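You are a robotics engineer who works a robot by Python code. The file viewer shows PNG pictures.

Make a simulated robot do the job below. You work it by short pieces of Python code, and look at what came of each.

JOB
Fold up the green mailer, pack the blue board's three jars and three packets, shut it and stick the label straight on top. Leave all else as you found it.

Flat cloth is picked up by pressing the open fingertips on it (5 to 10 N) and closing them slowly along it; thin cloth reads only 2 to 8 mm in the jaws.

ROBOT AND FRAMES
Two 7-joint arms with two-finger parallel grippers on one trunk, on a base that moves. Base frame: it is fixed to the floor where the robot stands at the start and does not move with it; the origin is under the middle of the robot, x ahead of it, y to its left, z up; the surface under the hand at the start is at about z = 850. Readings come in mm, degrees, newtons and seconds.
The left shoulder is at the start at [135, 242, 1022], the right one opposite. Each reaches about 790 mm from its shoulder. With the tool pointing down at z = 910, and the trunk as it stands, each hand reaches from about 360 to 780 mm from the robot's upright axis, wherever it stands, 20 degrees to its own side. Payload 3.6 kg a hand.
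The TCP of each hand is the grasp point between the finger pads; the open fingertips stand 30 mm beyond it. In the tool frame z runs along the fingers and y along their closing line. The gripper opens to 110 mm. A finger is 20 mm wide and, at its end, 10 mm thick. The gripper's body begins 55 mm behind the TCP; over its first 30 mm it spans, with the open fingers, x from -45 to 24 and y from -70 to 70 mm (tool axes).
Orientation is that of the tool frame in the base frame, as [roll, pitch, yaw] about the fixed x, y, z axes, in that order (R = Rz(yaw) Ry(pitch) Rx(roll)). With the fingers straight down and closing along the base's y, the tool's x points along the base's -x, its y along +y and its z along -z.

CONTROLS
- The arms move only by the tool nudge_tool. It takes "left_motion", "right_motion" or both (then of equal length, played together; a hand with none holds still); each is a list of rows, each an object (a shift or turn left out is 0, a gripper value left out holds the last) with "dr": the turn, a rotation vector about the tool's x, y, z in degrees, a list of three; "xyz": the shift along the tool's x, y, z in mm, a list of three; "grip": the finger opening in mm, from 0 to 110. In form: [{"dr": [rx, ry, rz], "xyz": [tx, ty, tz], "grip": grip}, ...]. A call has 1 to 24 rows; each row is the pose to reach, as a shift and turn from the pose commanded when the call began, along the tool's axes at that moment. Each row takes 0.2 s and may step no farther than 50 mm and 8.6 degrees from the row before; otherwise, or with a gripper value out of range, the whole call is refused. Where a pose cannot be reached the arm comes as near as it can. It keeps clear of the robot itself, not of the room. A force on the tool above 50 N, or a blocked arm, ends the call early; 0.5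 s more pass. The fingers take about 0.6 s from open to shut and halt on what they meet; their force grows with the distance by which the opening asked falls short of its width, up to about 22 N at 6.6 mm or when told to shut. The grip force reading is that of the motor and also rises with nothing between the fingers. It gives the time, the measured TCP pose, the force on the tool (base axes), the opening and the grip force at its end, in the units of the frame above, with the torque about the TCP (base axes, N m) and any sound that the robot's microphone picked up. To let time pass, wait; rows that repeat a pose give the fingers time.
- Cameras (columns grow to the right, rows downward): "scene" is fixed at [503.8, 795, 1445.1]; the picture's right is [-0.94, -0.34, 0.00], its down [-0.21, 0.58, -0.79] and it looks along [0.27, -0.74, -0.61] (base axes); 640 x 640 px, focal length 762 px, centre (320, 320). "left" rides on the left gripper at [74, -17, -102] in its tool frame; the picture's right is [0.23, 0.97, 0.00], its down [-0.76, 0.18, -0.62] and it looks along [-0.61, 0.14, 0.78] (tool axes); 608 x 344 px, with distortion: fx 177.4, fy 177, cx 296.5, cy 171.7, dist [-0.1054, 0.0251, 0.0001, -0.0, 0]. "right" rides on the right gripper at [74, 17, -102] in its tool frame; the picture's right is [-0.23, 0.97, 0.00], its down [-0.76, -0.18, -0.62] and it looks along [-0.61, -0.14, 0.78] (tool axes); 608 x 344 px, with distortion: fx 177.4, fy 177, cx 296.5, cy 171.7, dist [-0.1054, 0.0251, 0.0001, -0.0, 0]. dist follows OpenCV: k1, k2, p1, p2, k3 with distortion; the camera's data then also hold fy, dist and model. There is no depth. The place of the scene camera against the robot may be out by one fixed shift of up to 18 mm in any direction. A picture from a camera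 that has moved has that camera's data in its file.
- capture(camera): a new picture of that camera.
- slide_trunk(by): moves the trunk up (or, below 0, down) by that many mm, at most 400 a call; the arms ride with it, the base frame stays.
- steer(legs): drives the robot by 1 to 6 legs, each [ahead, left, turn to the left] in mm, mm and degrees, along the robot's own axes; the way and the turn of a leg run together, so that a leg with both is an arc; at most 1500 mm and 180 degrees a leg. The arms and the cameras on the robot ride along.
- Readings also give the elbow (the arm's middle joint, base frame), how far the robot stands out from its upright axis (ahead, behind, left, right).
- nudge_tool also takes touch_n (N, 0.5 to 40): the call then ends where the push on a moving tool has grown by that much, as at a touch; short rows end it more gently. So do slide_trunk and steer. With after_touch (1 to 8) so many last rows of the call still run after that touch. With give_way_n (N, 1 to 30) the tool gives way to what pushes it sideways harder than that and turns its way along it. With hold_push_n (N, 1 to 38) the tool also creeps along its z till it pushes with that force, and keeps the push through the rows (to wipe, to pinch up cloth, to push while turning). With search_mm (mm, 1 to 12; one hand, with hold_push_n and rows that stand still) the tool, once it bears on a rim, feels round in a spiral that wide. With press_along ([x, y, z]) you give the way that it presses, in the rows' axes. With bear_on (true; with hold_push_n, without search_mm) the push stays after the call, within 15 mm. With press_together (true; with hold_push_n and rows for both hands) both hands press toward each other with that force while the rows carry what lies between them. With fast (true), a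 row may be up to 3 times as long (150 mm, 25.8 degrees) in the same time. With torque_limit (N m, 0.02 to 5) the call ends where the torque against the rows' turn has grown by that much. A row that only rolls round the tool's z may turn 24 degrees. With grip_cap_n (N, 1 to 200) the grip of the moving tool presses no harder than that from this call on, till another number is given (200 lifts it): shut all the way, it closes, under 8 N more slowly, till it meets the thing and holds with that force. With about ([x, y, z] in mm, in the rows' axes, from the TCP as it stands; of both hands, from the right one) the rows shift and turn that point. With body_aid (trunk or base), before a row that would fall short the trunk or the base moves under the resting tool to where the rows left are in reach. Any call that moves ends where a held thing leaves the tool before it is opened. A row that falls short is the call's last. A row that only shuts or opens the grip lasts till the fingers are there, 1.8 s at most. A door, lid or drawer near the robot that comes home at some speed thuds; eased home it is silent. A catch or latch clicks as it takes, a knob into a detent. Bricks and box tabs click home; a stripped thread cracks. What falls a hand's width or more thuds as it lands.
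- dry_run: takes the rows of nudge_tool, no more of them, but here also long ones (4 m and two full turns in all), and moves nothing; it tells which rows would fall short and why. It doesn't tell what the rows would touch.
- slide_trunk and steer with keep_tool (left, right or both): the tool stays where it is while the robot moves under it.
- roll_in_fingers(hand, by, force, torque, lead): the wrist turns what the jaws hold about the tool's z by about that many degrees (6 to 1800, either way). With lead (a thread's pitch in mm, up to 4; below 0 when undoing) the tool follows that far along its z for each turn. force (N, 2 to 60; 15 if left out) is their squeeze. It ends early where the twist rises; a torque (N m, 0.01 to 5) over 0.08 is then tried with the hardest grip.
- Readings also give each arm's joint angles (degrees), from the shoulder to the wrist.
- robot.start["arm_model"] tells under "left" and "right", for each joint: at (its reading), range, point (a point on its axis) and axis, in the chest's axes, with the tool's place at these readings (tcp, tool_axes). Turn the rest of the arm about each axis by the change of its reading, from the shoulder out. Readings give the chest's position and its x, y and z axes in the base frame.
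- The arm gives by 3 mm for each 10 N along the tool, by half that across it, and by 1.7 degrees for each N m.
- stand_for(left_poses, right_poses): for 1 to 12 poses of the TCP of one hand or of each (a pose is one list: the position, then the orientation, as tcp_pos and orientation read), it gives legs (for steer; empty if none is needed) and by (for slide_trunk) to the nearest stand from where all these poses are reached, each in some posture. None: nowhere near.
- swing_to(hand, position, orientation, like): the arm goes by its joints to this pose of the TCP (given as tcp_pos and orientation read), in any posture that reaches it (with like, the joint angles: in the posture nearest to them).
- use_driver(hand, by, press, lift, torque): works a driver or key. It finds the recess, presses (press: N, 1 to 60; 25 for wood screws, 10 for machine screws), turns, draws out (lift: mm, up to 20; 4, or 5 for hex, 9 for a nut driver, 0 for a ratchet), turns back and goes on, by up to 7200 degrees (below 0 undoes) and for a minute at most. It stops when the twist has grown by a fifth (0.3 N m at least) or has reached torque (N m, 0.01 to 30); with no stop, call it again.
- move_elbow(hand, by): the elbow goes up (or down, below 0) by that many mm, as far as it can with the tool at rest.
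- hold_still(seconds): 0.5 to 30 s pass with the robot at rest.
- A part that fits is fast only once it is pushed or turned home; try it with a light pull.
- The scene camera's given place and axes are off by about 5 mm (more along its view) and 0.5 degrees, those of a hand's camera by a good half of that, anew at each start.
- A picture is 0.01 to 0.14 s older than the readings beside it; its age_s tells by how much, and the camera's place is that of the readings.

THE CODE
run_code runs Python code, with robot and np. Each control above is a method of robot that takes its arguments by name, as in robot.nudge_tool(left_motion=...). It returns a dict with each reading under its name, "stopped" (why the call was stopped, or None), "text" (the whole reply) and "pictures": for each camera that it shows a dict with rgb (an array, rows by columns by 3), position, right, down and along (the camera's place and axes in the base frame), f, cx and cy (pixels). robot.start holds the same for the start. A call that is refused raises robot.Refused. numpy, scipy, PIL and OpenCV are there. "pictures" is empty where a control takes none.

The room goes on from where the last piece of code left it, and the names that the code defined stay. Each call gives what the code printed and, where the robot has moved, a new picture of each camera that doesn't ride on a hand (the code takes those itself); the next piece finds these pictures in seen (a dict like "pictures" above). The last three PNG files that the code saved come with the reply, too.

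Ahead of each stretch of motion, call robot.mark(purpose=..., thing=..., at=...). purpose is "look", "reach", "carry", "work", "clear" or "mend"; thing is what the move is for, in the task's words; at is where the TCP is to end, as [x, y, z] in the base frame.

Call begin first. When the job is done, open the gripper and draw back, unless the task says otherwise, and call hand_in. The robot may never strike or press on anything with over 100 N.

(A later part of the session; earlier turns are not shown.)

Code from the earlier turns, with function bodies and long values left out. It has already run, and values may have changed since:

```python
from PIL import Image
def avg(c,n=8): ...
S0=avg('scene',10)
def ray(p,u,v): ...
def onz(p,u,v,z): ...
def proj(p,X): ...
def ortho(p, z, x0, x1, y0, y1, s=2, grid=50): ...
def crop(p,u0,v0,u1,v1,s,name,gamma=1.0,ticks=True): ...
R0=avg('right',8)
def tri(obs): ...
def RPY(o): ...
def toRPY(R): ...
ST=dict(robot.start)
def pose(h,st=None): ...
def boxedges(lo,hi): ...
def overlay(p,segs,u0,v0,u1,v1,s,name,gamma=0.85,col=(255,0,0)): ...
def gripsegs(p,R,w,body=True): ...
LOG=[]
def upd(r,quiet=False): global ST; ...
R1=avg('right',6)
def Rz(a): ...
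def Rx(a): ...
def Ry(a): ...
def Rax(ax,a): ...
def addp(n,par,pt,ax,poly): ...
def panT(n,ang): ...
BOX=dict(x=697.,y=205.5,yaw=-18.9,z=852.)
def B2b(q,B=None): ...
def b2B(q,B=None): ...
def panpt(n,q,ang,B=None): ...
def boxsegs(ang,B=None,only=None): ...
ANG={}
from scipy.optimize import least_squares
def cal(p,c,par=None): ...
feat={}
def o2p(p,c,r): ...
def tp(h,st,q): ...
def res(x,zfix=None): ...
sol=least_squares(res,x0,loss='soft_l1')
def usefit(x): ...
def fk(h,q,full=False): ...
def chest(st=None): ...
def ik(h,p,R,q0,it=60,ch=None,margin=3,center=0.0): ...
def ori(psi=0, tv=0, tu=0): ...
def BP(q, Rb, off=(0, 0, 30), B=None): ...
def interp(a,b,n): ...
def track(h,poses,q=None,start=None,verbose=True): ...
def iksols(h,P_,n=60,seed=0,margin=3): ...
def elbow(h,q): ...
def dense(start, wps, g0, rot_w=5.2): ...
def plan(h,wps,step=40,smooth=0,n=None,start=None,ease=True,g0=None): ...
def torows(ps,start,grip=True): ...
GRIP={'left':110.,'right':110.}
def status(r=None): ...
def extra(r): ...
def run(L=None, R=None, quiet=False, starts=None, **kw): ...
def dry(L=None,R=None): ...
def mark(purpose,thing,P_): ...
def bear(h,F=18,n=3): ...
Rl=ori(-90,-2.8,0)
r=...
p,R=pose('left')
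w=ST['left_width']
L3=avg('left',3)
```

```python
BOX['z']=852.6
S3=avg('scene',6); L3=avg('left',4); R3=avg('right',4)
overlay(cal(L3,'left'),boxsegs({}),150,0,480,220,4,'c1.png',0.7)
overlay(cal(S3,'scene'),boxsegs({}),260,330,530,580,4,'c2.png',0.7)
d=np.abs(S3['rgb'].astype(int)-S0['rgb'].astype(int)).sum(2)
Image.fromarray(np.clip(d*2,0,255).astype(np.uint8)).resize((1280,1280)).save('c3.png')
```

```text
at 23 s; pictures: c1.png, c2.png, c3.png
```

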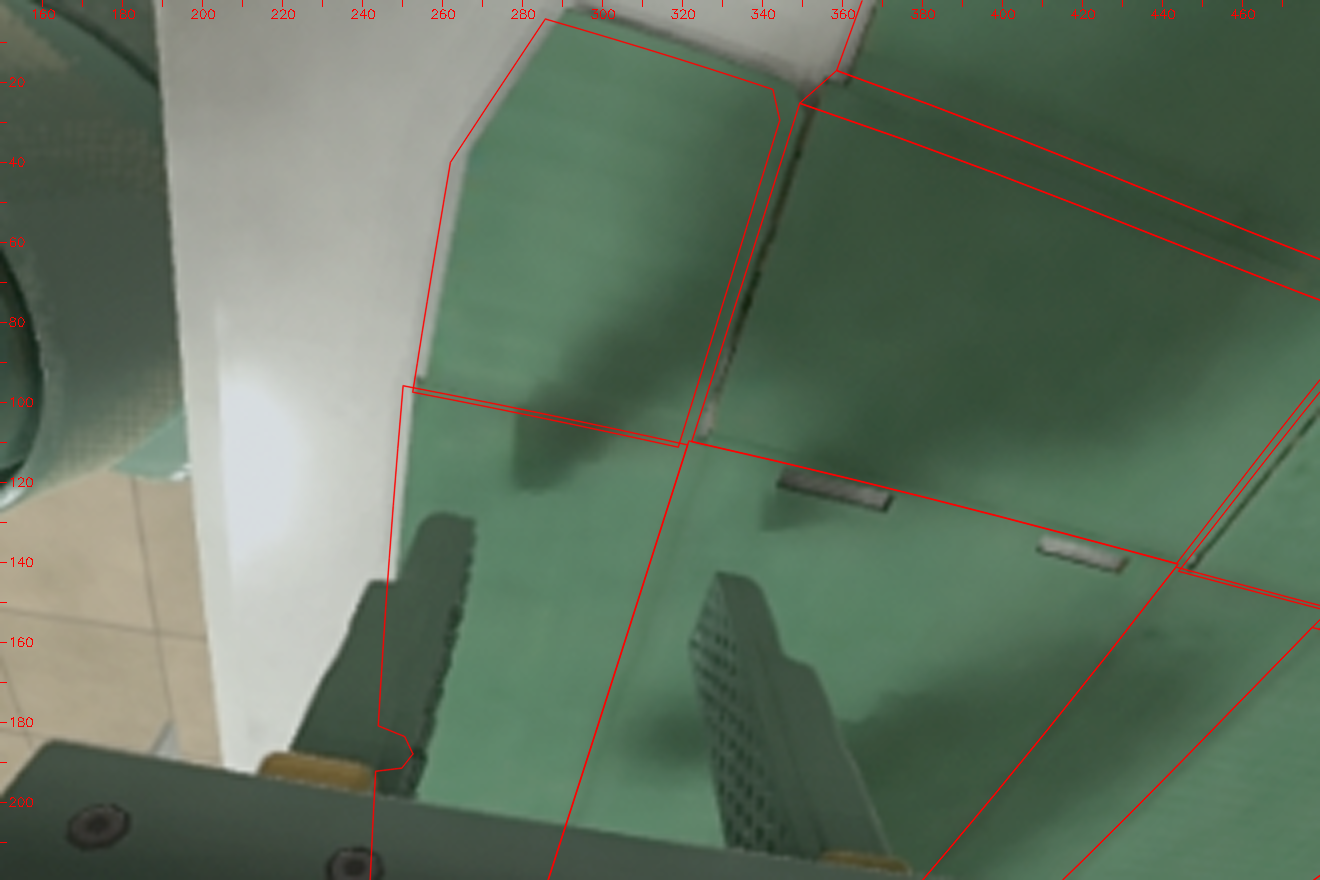

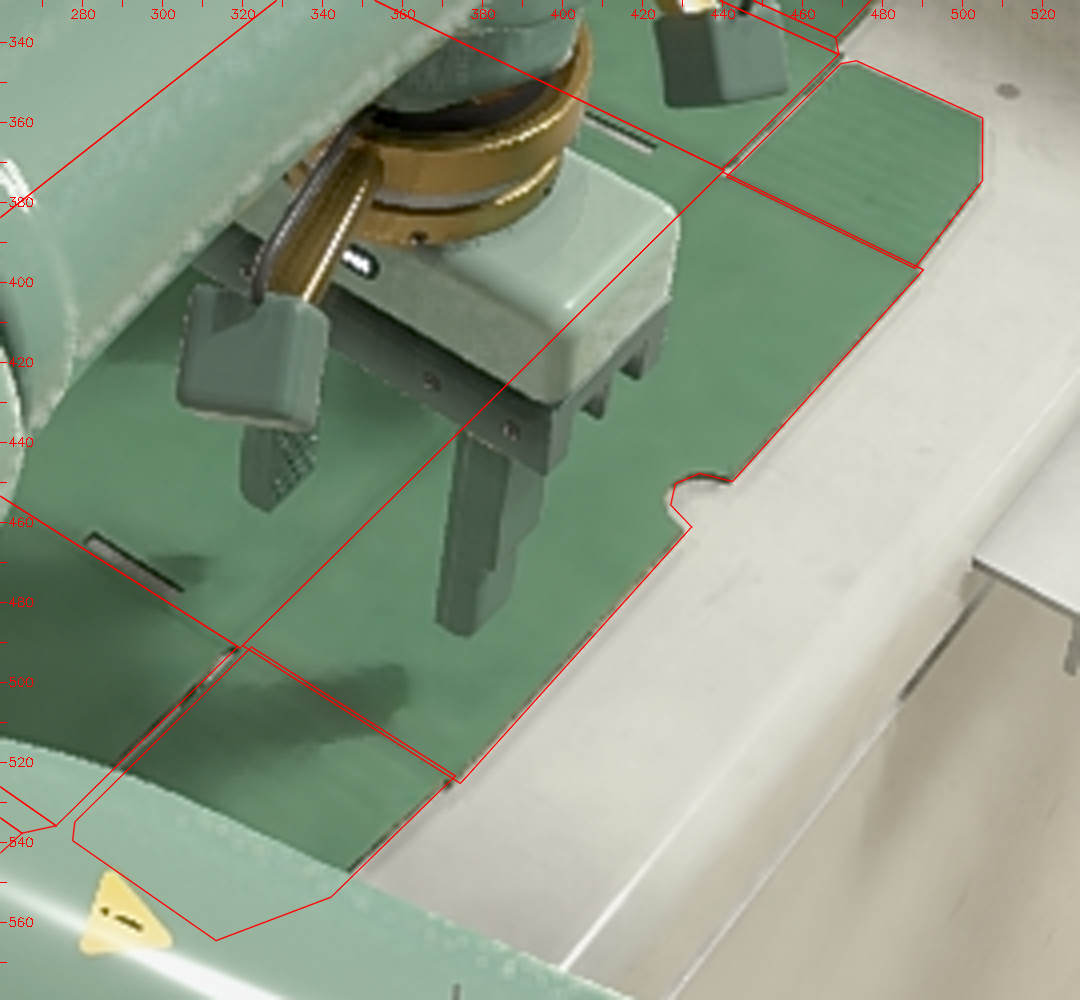

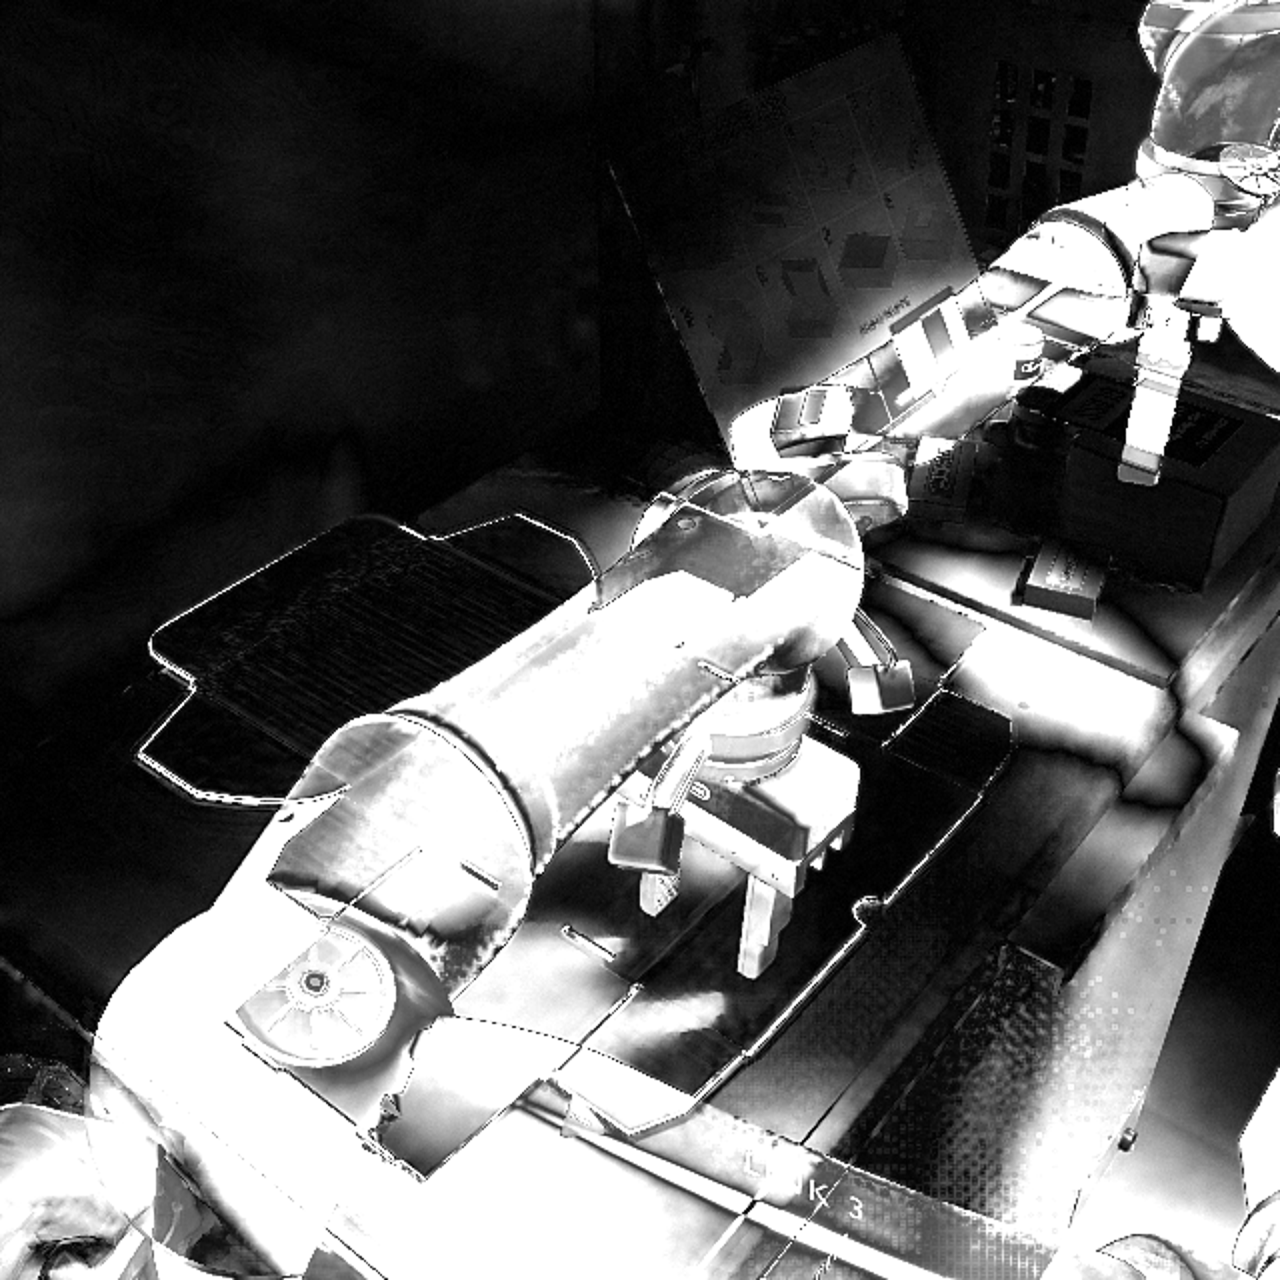

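```python
def corner(h,side=-1):
    p,R=pose(h); w=ST[h+'_width']; return b2B(p+R@[0,side*w/2,30])
def sense(n=12):
    rs=[robot.capture(camera='left') for i in range(n)]; upd(rs[-1])
    for h in('left','right'):
        print(h,'F',Rz(-BOX['yaw'])@np.mean([r[h+'_contact_force'] for r in rs],0),'T',(Rz(-BOX['yaw'])@np.mean([r[h+'_torque'] for r in rs],0)).round(3),'t',rs[0]['time'],rs[-1]['time'])
sense(6); status()
mark('mend','green mailer',BP([-98,90,0],Rl))
bear('right',31,2)
run(L=plan('left',[(*BP([-102,90,24],Rl),96),(*BP([-100,90,4],Rl),96)],step=14,smooth=4),grip_cap_n=200)
print(corner('left'))
```

```text
Traceback (most recent call last):
  File "code20", line 8, in <module>
    sense(6); status()
    ~~~~~^^^
  File "code20", line 7, in sense
    print(h,'F',Rz(-BOX['yaw'])@np.mean([r[h+'_contact_force'] for r in rs],0),'T',(Rz(-BOX['yaw'])@np.mean([r[h+'_torque'] for r in rs],0)).round(3),'t',rs[0]['time'],rs[-1]['time'])
                                         ~^^^^^^^^^^^^^^^^^^^^
KeyError: 'left_contact_force'
at 23 s; pictures: none, as the robot has not moved
```

```python
LOG.pop(); ST=dict(LOG[-1]); status()
mark('mend','green mailer',BP([-98,90,0],Rl))
bear('right',31,2)
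run(L=plan('left',[(*BP([-104,90,24],Rl),96),(*BP([-100,90,5],Rl),96)],step=14,smooth=4),grip_cap_n=200)
print(corner('left'))
```

```text
left  tip[-96.9  89.6  32.4] z_ax[ 0.05 -0.   -1.  ] y_ax[ 1.   -0.    0.05] F[ 0.5 -0.  -0.7] T[0.02 0.01 0.02] w=63.5 gf=0.1 q=[ 132   30  -99  117  137 -100   25]
right tip[  2.  -47.7   3. ] z_ax[ 0.27 -0.   -0.96] y_ax[ 0.  1. -0.] F[ 2.1 -1.6 18. ] T[-0.1  -0.02 -0.15] w=100.1 gf=0.1 q=[ 129   20 -105  103 -115   90 -124]
  >> None ["right joints allow a turn about the tool's z of: [320.0, -50.0]"]
left  tip[-97.8  90.2  33.6] z_ax[ 0.05  0.   -1.  ] y_ax[ 1.   -0.    0.05] F[ 0.8 -0.2  0.1] T[0.01 0.   0.02] w=39.5 gf=0.1 q=[ 132   30  -99  117  137 -100   25]
right tip[  1.9 -47.7   2.9] z_ax[ 0.27 -0.   -0.96] y_ax[ 0.  1. -0.] F[ 1.9 -1.5 30.8] T[-0.22 -0.02 -0.1 ] w=100.1 gf=0.1 q=[ 129   20 -105  103 -116   90 -124]
  >> None ["left joints allow a turn about the tool's z of: [240.0, -190.0]"]
t 26.3
left  tip[-99.3  89.2   4. ] z_ax[ 0.05 -0.01 -1.  ] y_ax[1.   0.   0.05] F[0.3 0.1 0.9] T[-0.03 -0.02 -0.01] w=95.5 gf=0.0 q=[ 128   30 -100  119  132  -98   26]
right tip[  2.  -47.7   2.9] z_ax[ 0.27 -0.   -0.96] y_ax[0. 1. 0.] F[ 1.5 -1.5 30.8] T[-0.18 -0.03 -0.15] w=100.1 gf=0.1 q=[ 129   20 -105  103 -116   90 -124]
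[-146.96   88.97    1.7 ]
at 26 s; pictures: scene
```

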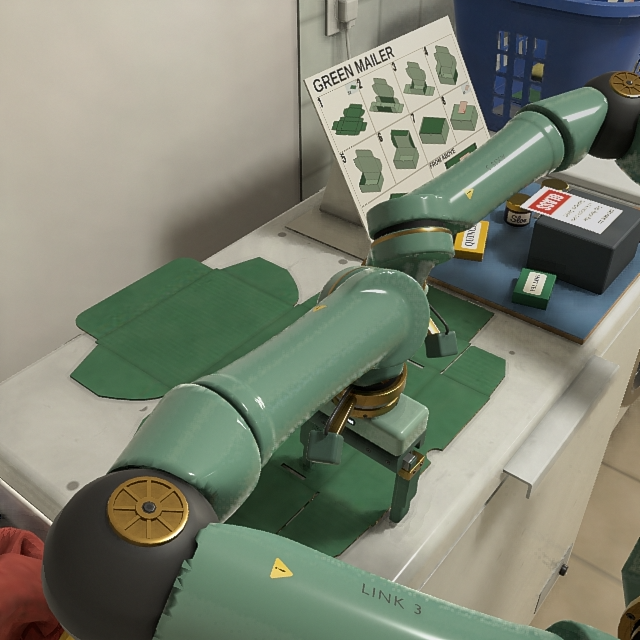

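```python
p,R=pose('left'); q=p-[0,0,5.8]
run(L=[(p-[0,0,3.5],R,None),(q,R,None),(q,R,88),(q,R,78),(q,R,66),(q,R,66),(q,R,66)],grip_cap_n=5)
print(corner('left'))
```

```text
>> None ["left joints allow a turn about the tool's z of: [240.0, -190.0]"]
t 33.9
left  tip[-102.    89.7   -1.4] z_ax[ 0.03 -0.   -1.  ] y_ax[1.   0.   0.03] F[-7.4  0.3  4.4] T[0.02 0.42 0.03] w=76.1 gf=3.4 q=[ 128   30 -100  119  132  -98   26]
right tip[  1.9 -47.7   3. ] z_ax[ 0.27 -0.   -0.96] y_ax[0. 1. 0.] F[ 4.1 -2.  29.3] T[-0.2  -0.1  -0.13] w=100.1 gf=0.1 q=[ 129   20 -105  103 -116   90 -124]
[-140.05   89.63   -2.64]
at 34 s; pictures: scene
```

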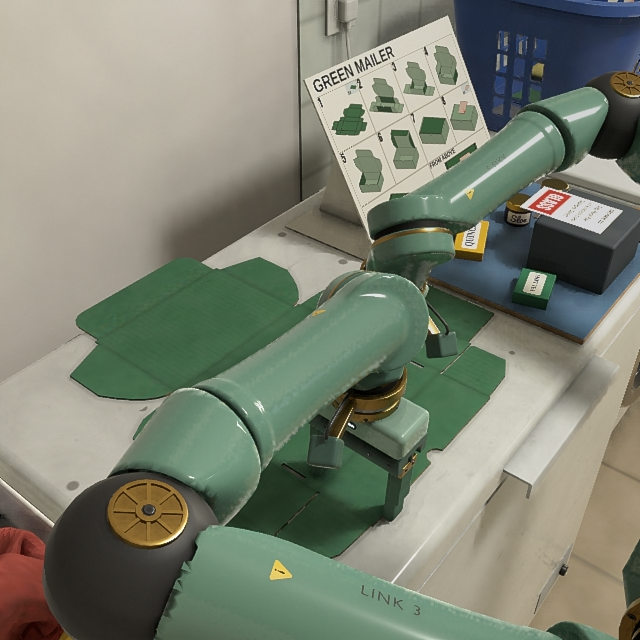

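```python
def Bv(d): return Rz(BOX['yaw'])@np.array(d,float)
p,R=pose('left'); rows=[]
for th,ex in zip((3,9,17,27,38,48,57),(0.2,0.6,1.0,1.5,2,2.5,3)):
    t=np.radians(th); rows.append((p+Bv([66*(1-np.cos(t))+ex,0,66*np.sin(t)+1.0]),R,None))
rows+=[(p+Bv([44,0,55]),R,None),(p+Bv([54,0,51]),R,None)]
mark('work','green mailer',rows[-1][:2])
run(L=rows)
print(corner('left'))
L3=avg('left',3); crop(L3,150,0,450,220,4,'c1.png',0.7)
```

```text
>> None ["left joints allow a turn about the tool's z of: [170.0, -140.0]"]
t 37.1
left  tip[-48.9  90.6  49.6] z_ax[ 0.04 -0.   -1.  ] y_ax[1.   0.01 0.04] F[-4.   0.1  1.2] T[-0.01  0.1  -0.01] w=67.3 gf=2.1 q=[ 132   28  -99  105  140 -104   18]
right tip[  2.2 -47.4   2.9] z_ax[ 0.27 -0.   -0.96] y_ax[0. 1. 0.] F[ 3.7 -1.7 32.4] T[-0.15 -0.07 -0.16] w=100.1 gf=0.2 q=[ 129   19 -105  103 -116   90 -124]
[-82.48  90.35  48.16]
at 37 s; pictures: scene, c1.png
```

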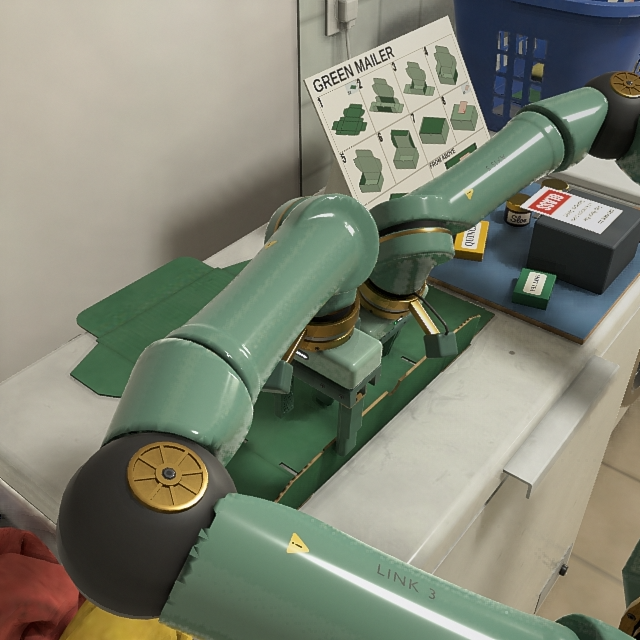

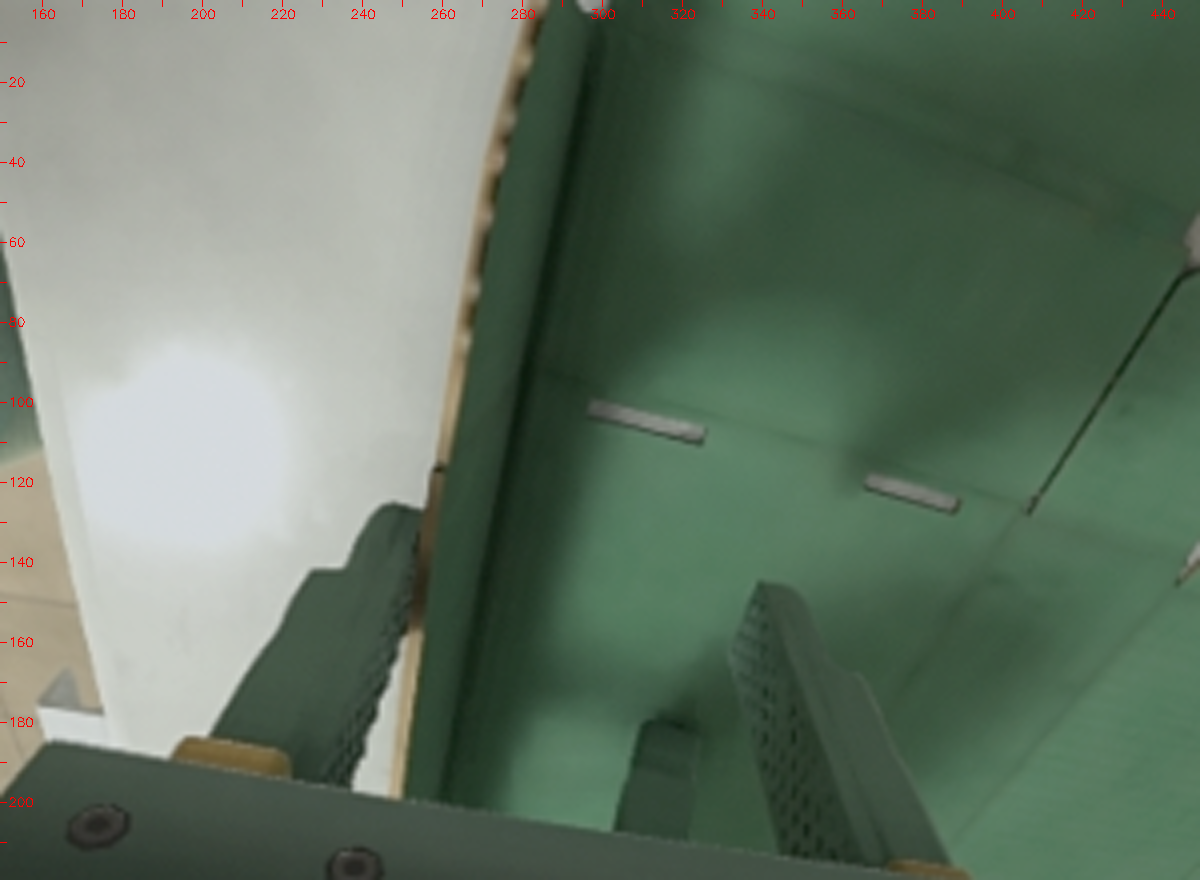

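```python
def wallpt(th,r,u,hv=-75.,s=-1,off=1.5):
    t=np.radians(th)
    return np.array([hv+s*(r*np.cos(t)+off*np.sin(t)),u,-1.3+r*np.sin(t)-off*np.cos(t)])
oc=(0,-33,30)
rows=[(*BP(wallpt(th,51,90),Rl,oc),None) for th in(95,107,117,122,122)]
mark('work','green mailer',rows[-1][:2])
run(L=rows,grip_cap_n=200); print(corner('left'))
L4=avg('left',2)
rows=[(*BP(q,Rl,oc),None) for q in([-60,90,48],[-76,90,50],[-92,90,50],[-102,90,50])]
run(L=rows); print(corner('left'))
L5=avg('left',3); S5=avg('scene',3)
overlay(cal(L4,'left'),boxsegs({'front':122}),150,0,450,220,3,'c1.png',0.7)
overlay(cal(L5,'left'),boxsegs({'front':90}),150,0,450,220,3,'c2.png',0.7)
overlay(cal(S5,'scene'),boxsegs({'front':90}),260,280,530,540,4,'c3.png',0.7)
```

```text
>> None ["left joints allow a turn about the tool's z of: [190.0, -130.0]"]
t 38.2
left  tip[-15.9  88.5  46.3] z_ax[ 0.05  0.   -1.  ] y_ax[ 1.   -0.    0.05] F[-4.  0.  4.] T[-0.06  0.22  0.01] w=67.2 gf=1.5 q=[ 129   26  -98   97  139 -106   13]
right tip[  2.3 -47.4   2.9] z_ax[ 0.27 -0.   -0.96] y_ax[0.01 1.   0.  ] F[ 2.7 -1.4 31.9] T[-0.21 -0.04 -0.21] w=100.1 gf=0.0 q=[ 129   19 -105  103 -116   90 -124]
[-49.49  88.7   44.75]
  >> None ["left joints allow a turn about the tool's z of: [160.0, -150.0]"]
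t 39.4
left  tip[-68.1  90.7  46.5] z_ax[ 0.06  0.   -1.  ] y_ax[1.   0.   0.06] F[-0.2  0.6  0.2] T[0.03 0.   0.  ] w=66.5 gf=0.5 q=[ 132   29  -99  110  139 -103   21]
right tip[  2.2 -47.4   2.9] z_ax[ 0.27 -0.   -0.96] y_ax[0.01 1.   0.  ] F[ 3.2 -1.4 32.1] T[-0.26 -0.01 -0.22] w=100.1 gf=0.1 q=[ 129   19 -105  103 -116   90 -124]
[-101.31   90.66   44.64]
at 39 s; pictures: scene, c1.png, c2.png, c3.png
```

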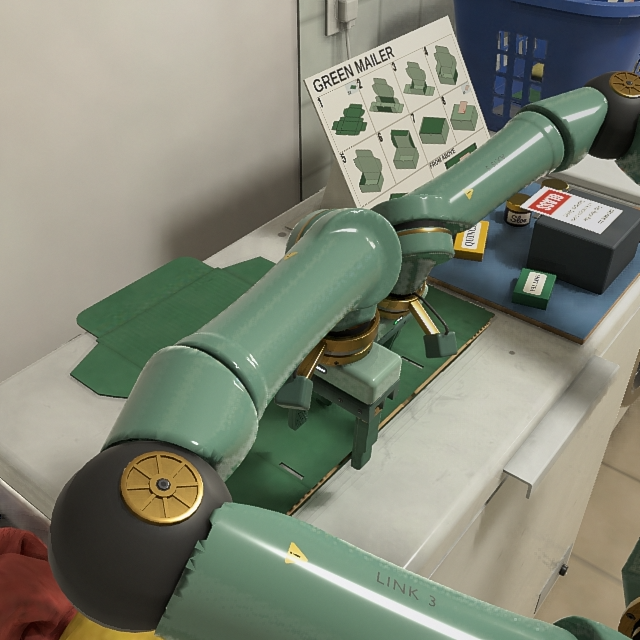

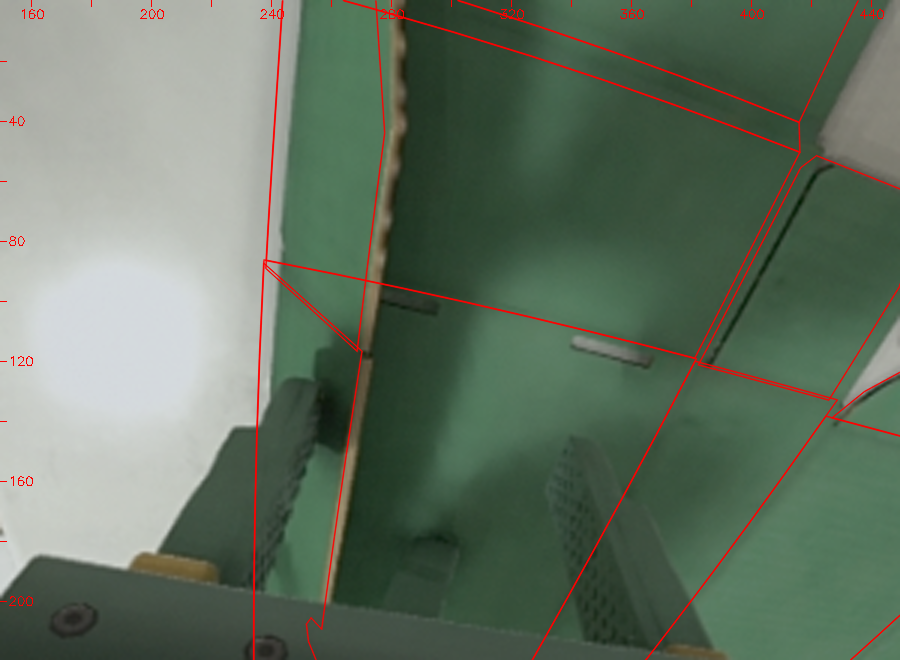

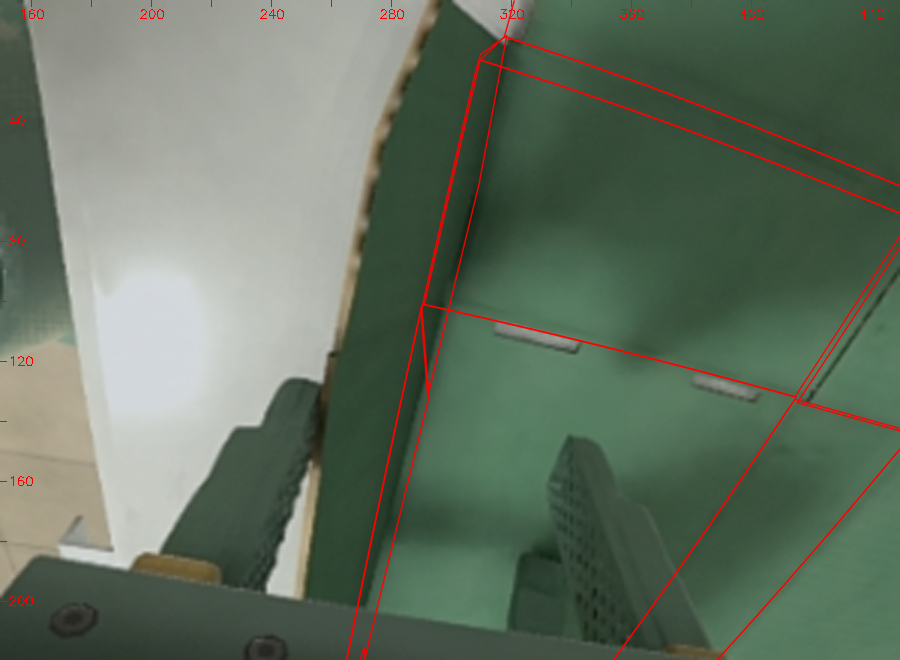

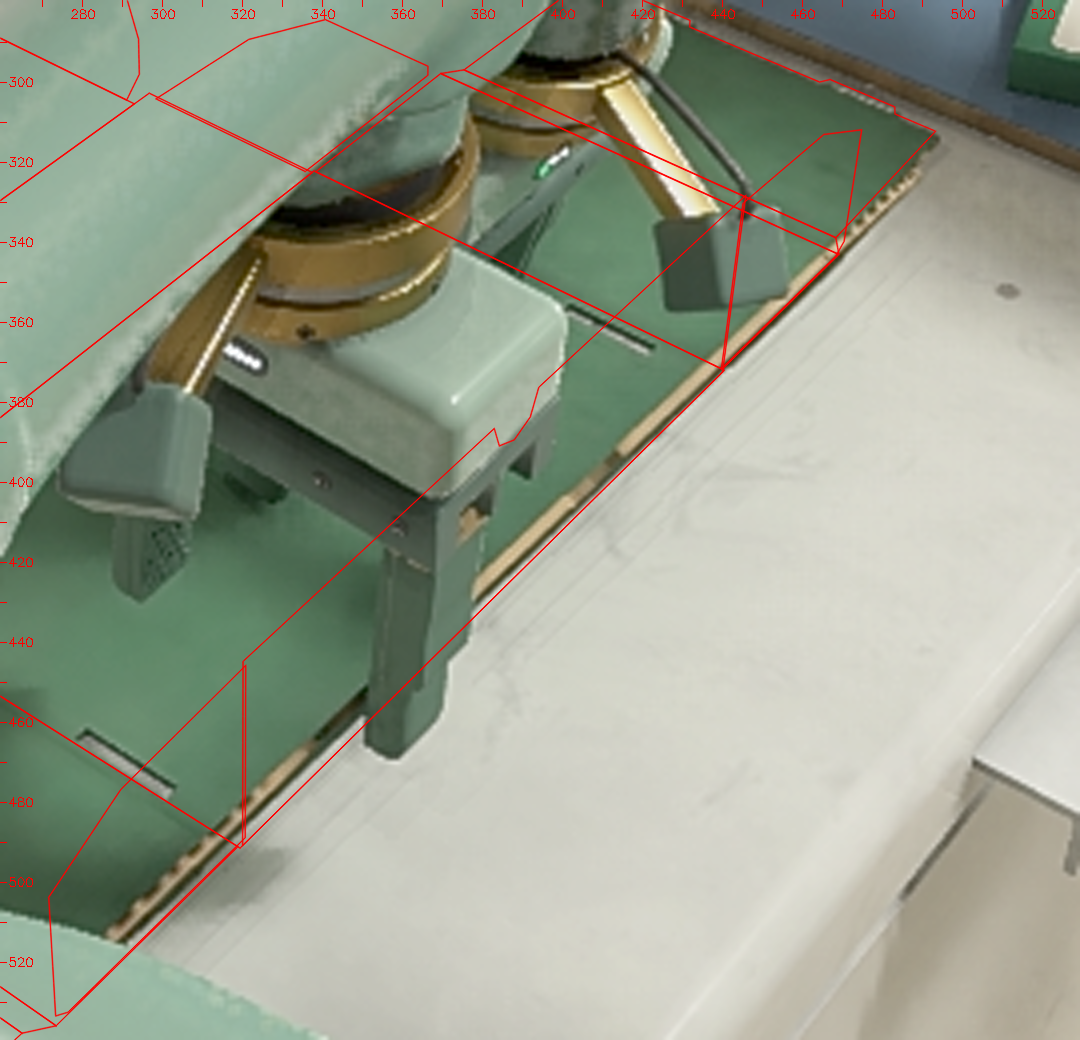

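```python
B0=dict(x=697.7686,y=207.1222,yaw=-18.75,z=851.13)
S0c=cal(S0,'scene')
for k,uv in(('slotRf',(411.9,361.3)),('slotRb',(359.5,335.9)),('slotLf',(294.5,471.5)),('slotLb',(238.5,436.6))): print(k,b2B(onz(S0c,*uv,851.13),B0))
# refit the cameras with the touched height
del feat['slotRf']['R0']
sol=least_squares(lambda x:res(x,852.6),sol.x,loss='soft_l1'); x=sol.x; print(x[:6],x[6:12],x[12:18],x[18],np.sqrt(np.mean(sol.fun**2)))
usefit(x); B0=dict(BOX)
def fitbox(obs,ang=None,free=(),fixpose=False,B=None,quiet=False):
    # obs: (picture, panel, (v,u), pixel)
    ang=dict(ANG if ang is None else ang); B=dict(B or BOX)
    def f(x):
        B_=dict(B); 
        if not fixpose: B_.update(x=x[0],y=x[1],yaw=x[2])
        a=dict(ang); a.update(zip(free,x[3:]))
        r=[proj(p,panpt(n,q,a,B_))-uv for p,n,q,uv in obs]
        return np.r_[np.concatenate(r),0.002*(x-x0)]
    x0=np.array([B['x'],B['y'],B['yaw']]+[ang.get(k,0) for k in free],float)
    s=least_squares(f,x0,loss='soft_l1'); x=s.x
    if not fixpose: B.update(x=x[0],y=x[1],yaw=x[2])
    ang.update(zip(free,x[3:]))
    if not quiet: print({k:round(float(v),1) for k,v in B.items()},{k:round(float(ang[k]),1) for k in free},'res',s.fun[:-len(x)].round(1))
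    return B,ang
S0c=cal(S0,'scene'); R0c=cal(R0,'right'); R1c=cal(R1,'right')
crop(S0,280,0,520,290,4,'c1.png'); crop(R1,60,140,260,330,6,'c2.png')
```

```text
slotRf [ -38.34 -110.61    0.  ]
slotRb [  39.42 -110.31    0.  ]
slotLf [-39.3  108.86   0.  ]
slotLb [ 38.88 109.27   0.  ]
[  4.26   2.83 -12.27  -0.03   0.    -0.17] [-1.75  2.39  0.44  0.02 -0.02 -0.1 ] [ 0.13 -0.76  0.14  0.12  0.21 -0.05] 852.5552510649005 0.5941593750828723
{'x': np.float64(697.405636753045), 'y': np.float64(207.74313389492482), 'yaw': np.float64(-18.80733666690442), 'z': np.float64(852.5552510649005)}
slit_back [ 75.67 113.73] [  76.32 -113.26]
slit_front [-75.67 112.92] [ -76.32 -113.4 ]
inner_far [ 67.37 256.51] [  68.5  -257.65]
inner_near [-68.67 256.24] [ -67.73 -257.14]
outer_far [ 74.44 184.42] [  75.43 -185.03]
outer_near [-75.51 184.3 ] [ -75.61 -184.92]
front_top [-142.22  112.55] [-141.97 -112.98]
fear1 [-137.42  157.64] [-137.04 -156.74]
fear2 [-124.46  182.11] [-123.44 -183.57]
fear3 [-81.79 182.12] [ -80.24 -183.18]
bear1 [136.5  157.09] [ 137.22 -158.31]
bear2 [123.15 182.55] [ 124.34 -183.71]
bear3 [ 80.48 182.27] [  81.95 -182.7 ]
wing1 [257.89 163.46] [ 259.77 -163.66]
wing2 [204.97 163.39] [ 207.14 -163.94]
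lidfront [285.27 105.45] [ 286.37 -104.72]
lidhinge [143.38 105.07] [ 143.68 -106.17]
at 39 s; pictures: c1.png, c2.png
```

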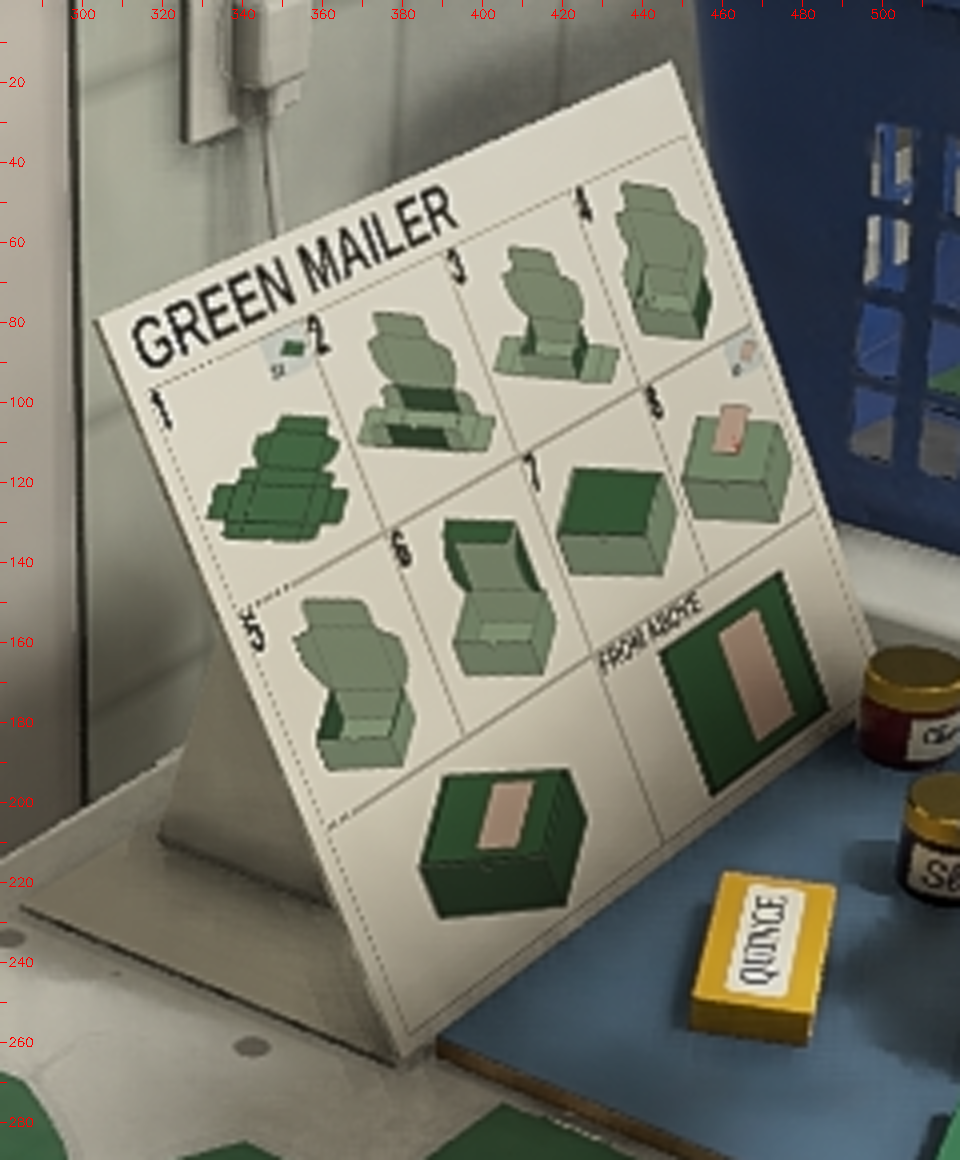

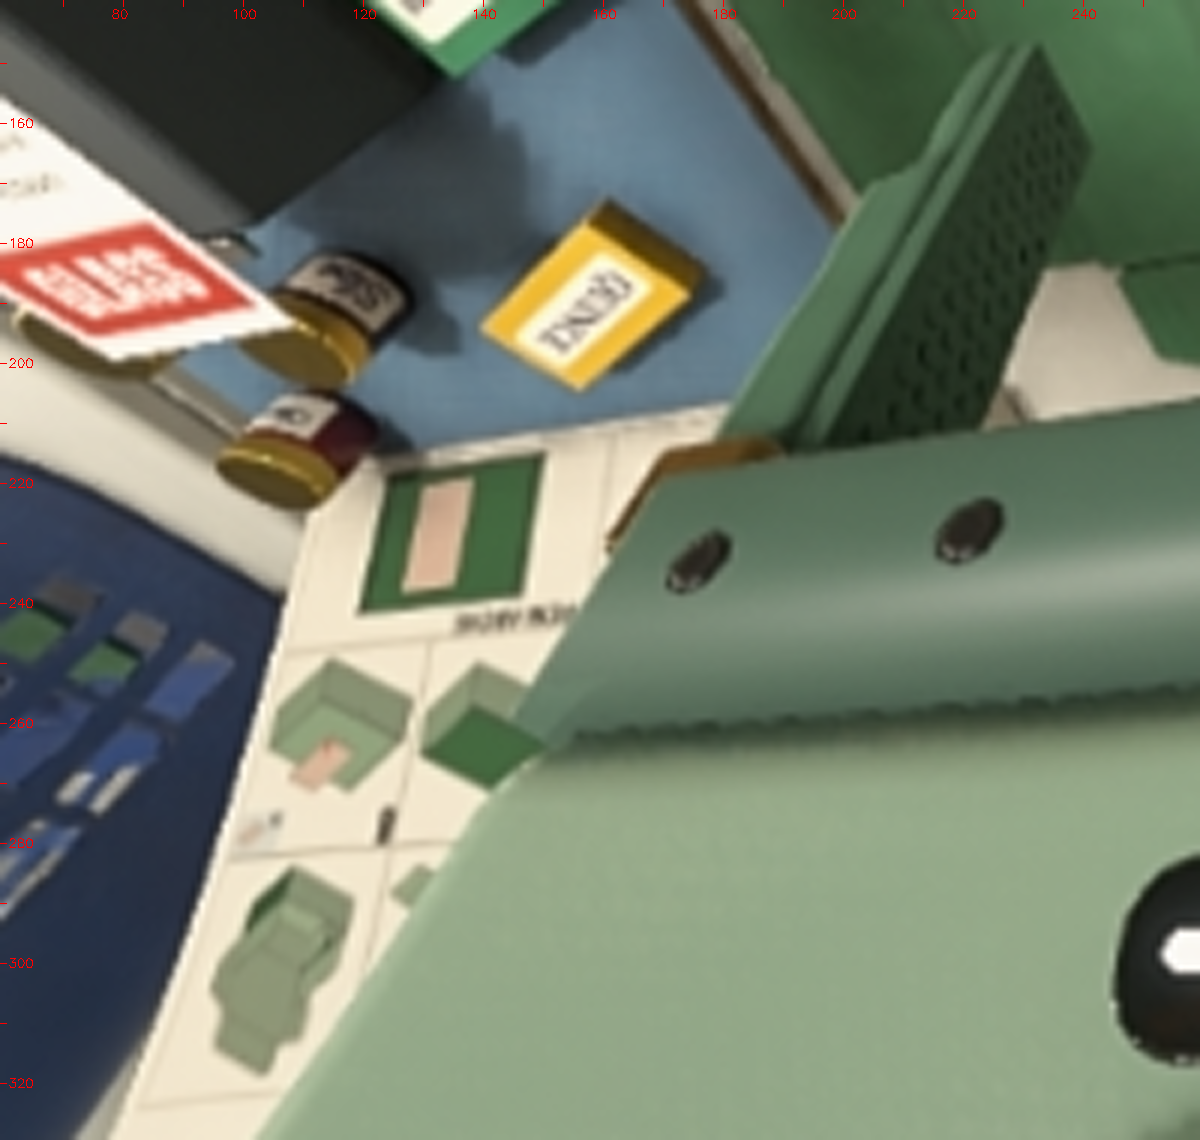

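```python
def W(q): return b2B(q,B0).round(1)
TZ=849.6
bl=onz(S0c,380.5,265,TZ+2); print('card bottom left',W(bl)); print('stand rear left',W(onz(S0c,285,226,TZ+2)))
o,d=ray(S0c,304,79); ob=b2B(o,B0); db=Rz(-B0['yaw'])@d; t=(W(bl)[1]-ob[1])/db[1]; print('card top left',ob+db*t)
def T3(name,obs):
    X,e=tri(obs); print(name,W(X),np.round(e,1)); return X
T3('card pic corner',[(S0c,(444.2,162)),(R1c,(147,238.5))])
T3('quince a',[(S0c,(453,249)),(R1c,(175,187.3))])
T3('quince b',[(S0c,(482,252)),(R1c,(156.5,176.7))])
T3('quince c',[(S0c,(488,220)),(R1c,(139.5,194))])
T3('quince d',[(S0c,(461,217)),(R1c,(155.8,204.3))])
print('board',W(onz(S0c,389,259,TZ+8)),W(onz(S0c,583,340,TZ+8)))
SL={'Rf':(-38.8,-109.5),'Rb':(39.1,-109.5),'Lf':(-38.8,109.5),'Lb':(39.1,109.5)}
L5c=cal(L5,'left'); S5c=cal(S5,'scene')
obs=[(L5c,'base',SL['Lf'],(328.5,111.8)),(L5c,'base',SL['Lb'],(391.2,128.8)),(S5c,'base',SL['Rf'],(412.2,361.6)),(S5c,'base',SL['Lf'],(292,470)),(S5c,'wingL',(258.8,163.6),(70.8,374.3)),(L5c,'front',(-142,112.5),(260.2,117.5))]
Bn,ang=fitbox(obs,free=('front',)); BOX.update(Bn); ANG.update(ang)
overlay(S5c,boxsegs(ANG),60,240,530,540,3,'c1.png',0.7)
overlay(L5c,boxsegs(ANG),150,0,450,220,3,'c2.png',0.7)
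```

```text
card bottom left [ 111.4 -258.7   -1. ]
stand rear left [ 286.7 -255.3   -1. ]
card top left [ 248.63 -258.7   234.76]
card pic corner [ 146.6 -476.2   64.5] [0.1 0.1]
quince a [  33.8 -322.8   24.3] [0.8 0.8]
quince b [   1.1 -348.4   20.1] [1. 1.]
quince c [   3.1 -356.2   67.3] [1.1 1.1]
quince d [  79.3 -423.7   14.6] [0.4 0.4]
board [ 105.9 -271.2    5. ] [-183.4 -270.8    5. ]
{'x': 698.9, 'y': 206.4, 'yaw': -19.5, 'z': 852.6} {'front': -54.0} res [ -1.4   1.2  -1.9   0.5  -0.6   0.   -0.5   0.1  -1.1  -0.7   0.1 -36.3]
at 39 s; pictures: c1.png, c2.png
```

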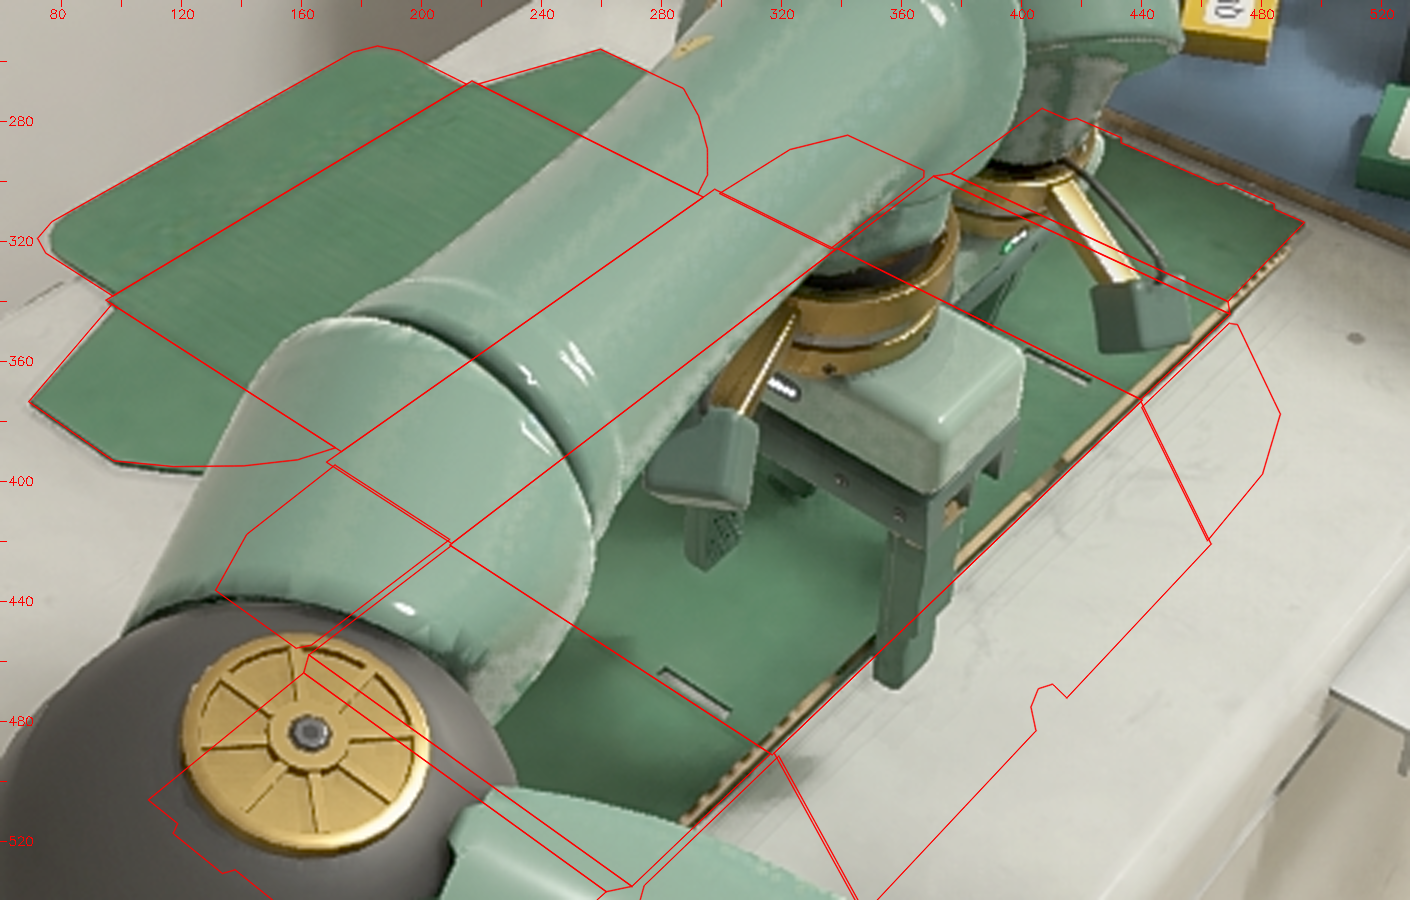

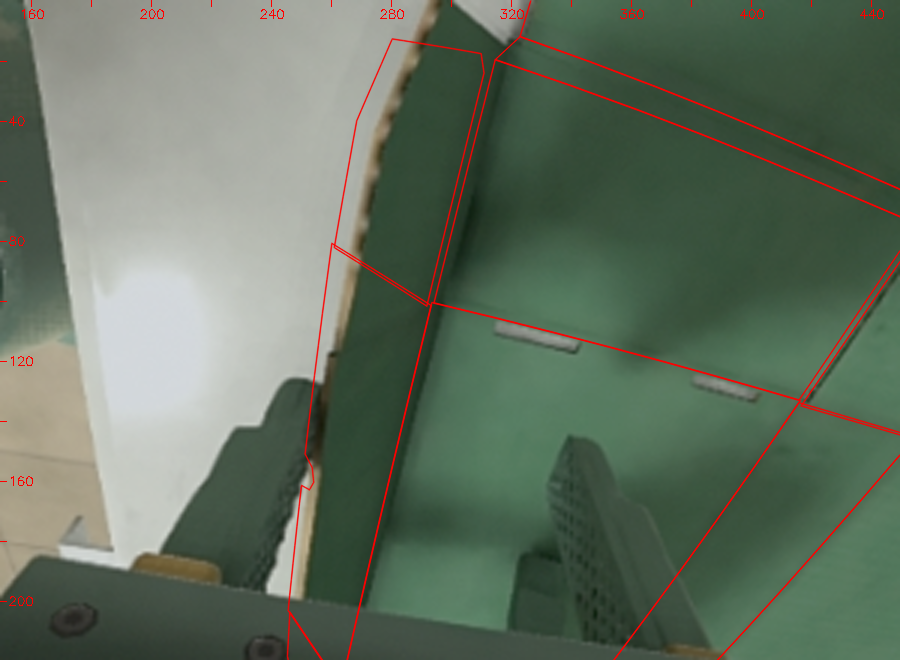

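```python
ANG['front']=66
def wallpt(th,r,u,hv=-76.,s=-1,off=1.5):
    t=np.radians(th)
    return np.array([hv+s*(r*np.cos(t)+off*np.sin(t)),u,-1.3+r*np.sin(t)-off*np.cos(t)])
rows=[(*BP(q,Rl,oc),None) for q in([-92,90,47],[-76,90,49])]+[(*BP(wallpt(th,51,90),Rl,oc),None) for th in(108,124,136,144,147,147,147,147)]
mark('work','green mailer',rows[-1][:2])
run(L=rows); print(corner('left'))
r=upd(robot.hold_still(seconds=2)); status()
L4=avg('left',2); overlay(cal(L4,'left'),boxsegs({'front':147}),150,0,450,220,3,'c1.png',0.7)
```

```text
>> None ["left joints allow a turn about the tool's z of: [200.0, -140.0]"]
t 41.5
left  tip[-1.1 87.9 34.4] z_ax[ 0.03 -0.   -1.  ] y_ax[ 1.   -0.    0.03] F[-6.3  1.5  8.7] T[ 0.05  0.43 -0.04] w=67.3 gf=2.9 q=[ 127   24  -98   93  138 -106   10]
right tip[  1.6 -47.1   3. ] z_ax[ 0.27  0.   -0.96] y_ax[-0.01  1.    0.  ] F[ 5.2 -1.5 31.2] T[-0.28 -0.01 -0.17] w=100.1 gf=0.1 q=[ 129   19 -105  103 -116   90 -124]
[-34.71  87.97  33.19]
left  tip[-1.  87.9 34.3] z_ax[ 0.03 -0.   -1.  ] y_ax[ 1.   -0.    0.03] F[-5.5  1.3  6.9] T[-0.01  0.46 -0.01] w=67.3 gf=2.2 q=[ 127   24  -98   93  138 -106   10]
right tip[  1.6 -47.1   3. ] z_ax[ 0.27  0.   -0.96] y_ax[-0.01  1.    0.  ] F[ 4.8 -1.5 31. ] T[-0.21  0.03 -0.17] w=100.1 gf=0.1 q=[ 129   19 -105  103 -116   90 -124]
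at 44 s; pictures: scene, c1.png
```

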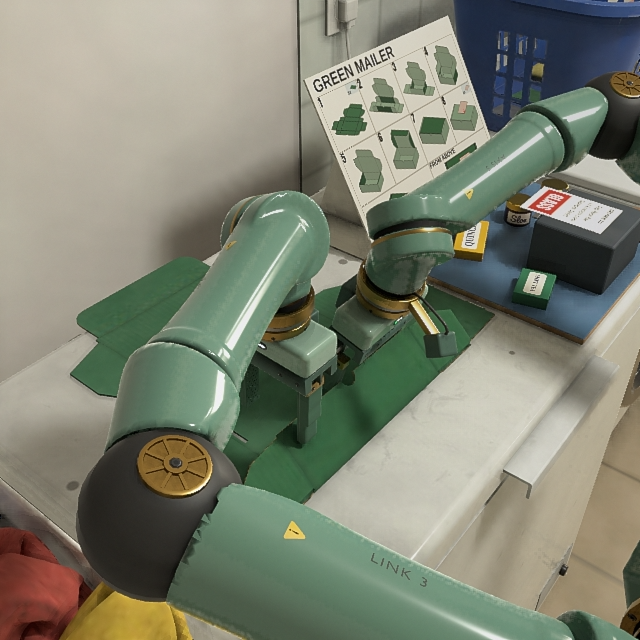

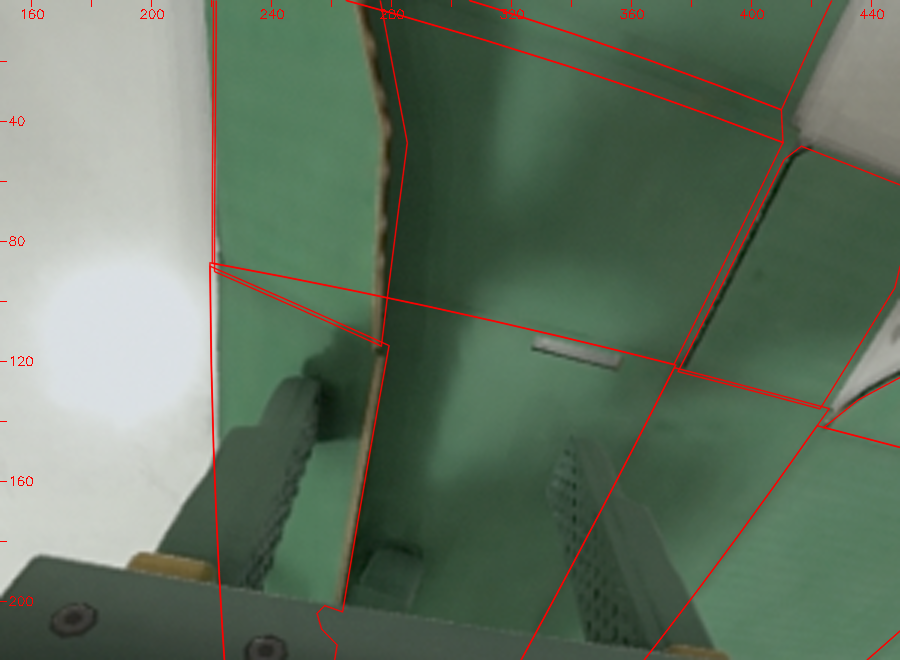

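```python
rows=[(*BP(wallpt(th,49,88),Rl,oc),None) for th in(132,116,100)]+[(*BP(q,Rl,oc),None) for q in([-84,88,46],[-97,88,44],[-102,88,43])]
mark('reach','green mailer',rows[-1][:2])
run(L=rows); print(corner('left'))
L5=avg('left',3); S5=avg('scene',3); L5c=cal(L5,'left'); S5c=cal(S5,'scene')
overlay(L5c,boxsegs({'front':85}),150,0,450,220,3,'c2.png',0.7)
overlay(S5c,boxsegs({'front':85}),260,280,530,540,4,'c3.png',0.7)
```

```text
>> None ["left joints allow a turn about the tool's z of: [160.0, -160.0]"]
t 45.7
left  tip[-68.2  89.4  41.6] z_ax[ 0.06  0.01 -1.  ] y_ax[1.   0.01 0.06] F[-0.4 -0.4  0. ] T[ 0.03 -0.03 -0.01] w=66.4 gf=0.1 q=[ 131   29  -99  110  138 -103   21]
right tip[  1.6 -47.1   3. ] z_ax[ 0.27  0.   -0.96] y_ax[-0.01  1.    0.  ] F[ 1.1 -1.7 31.7] T[-0.2  -0.01 -0.18] w=100.1 gf=0.1 q=[ 129   19 -105  103 -116   90 -124]
[-101.32   89.26   39.63]
at 46 s; pictures: scene, c2.png, c3.png
```

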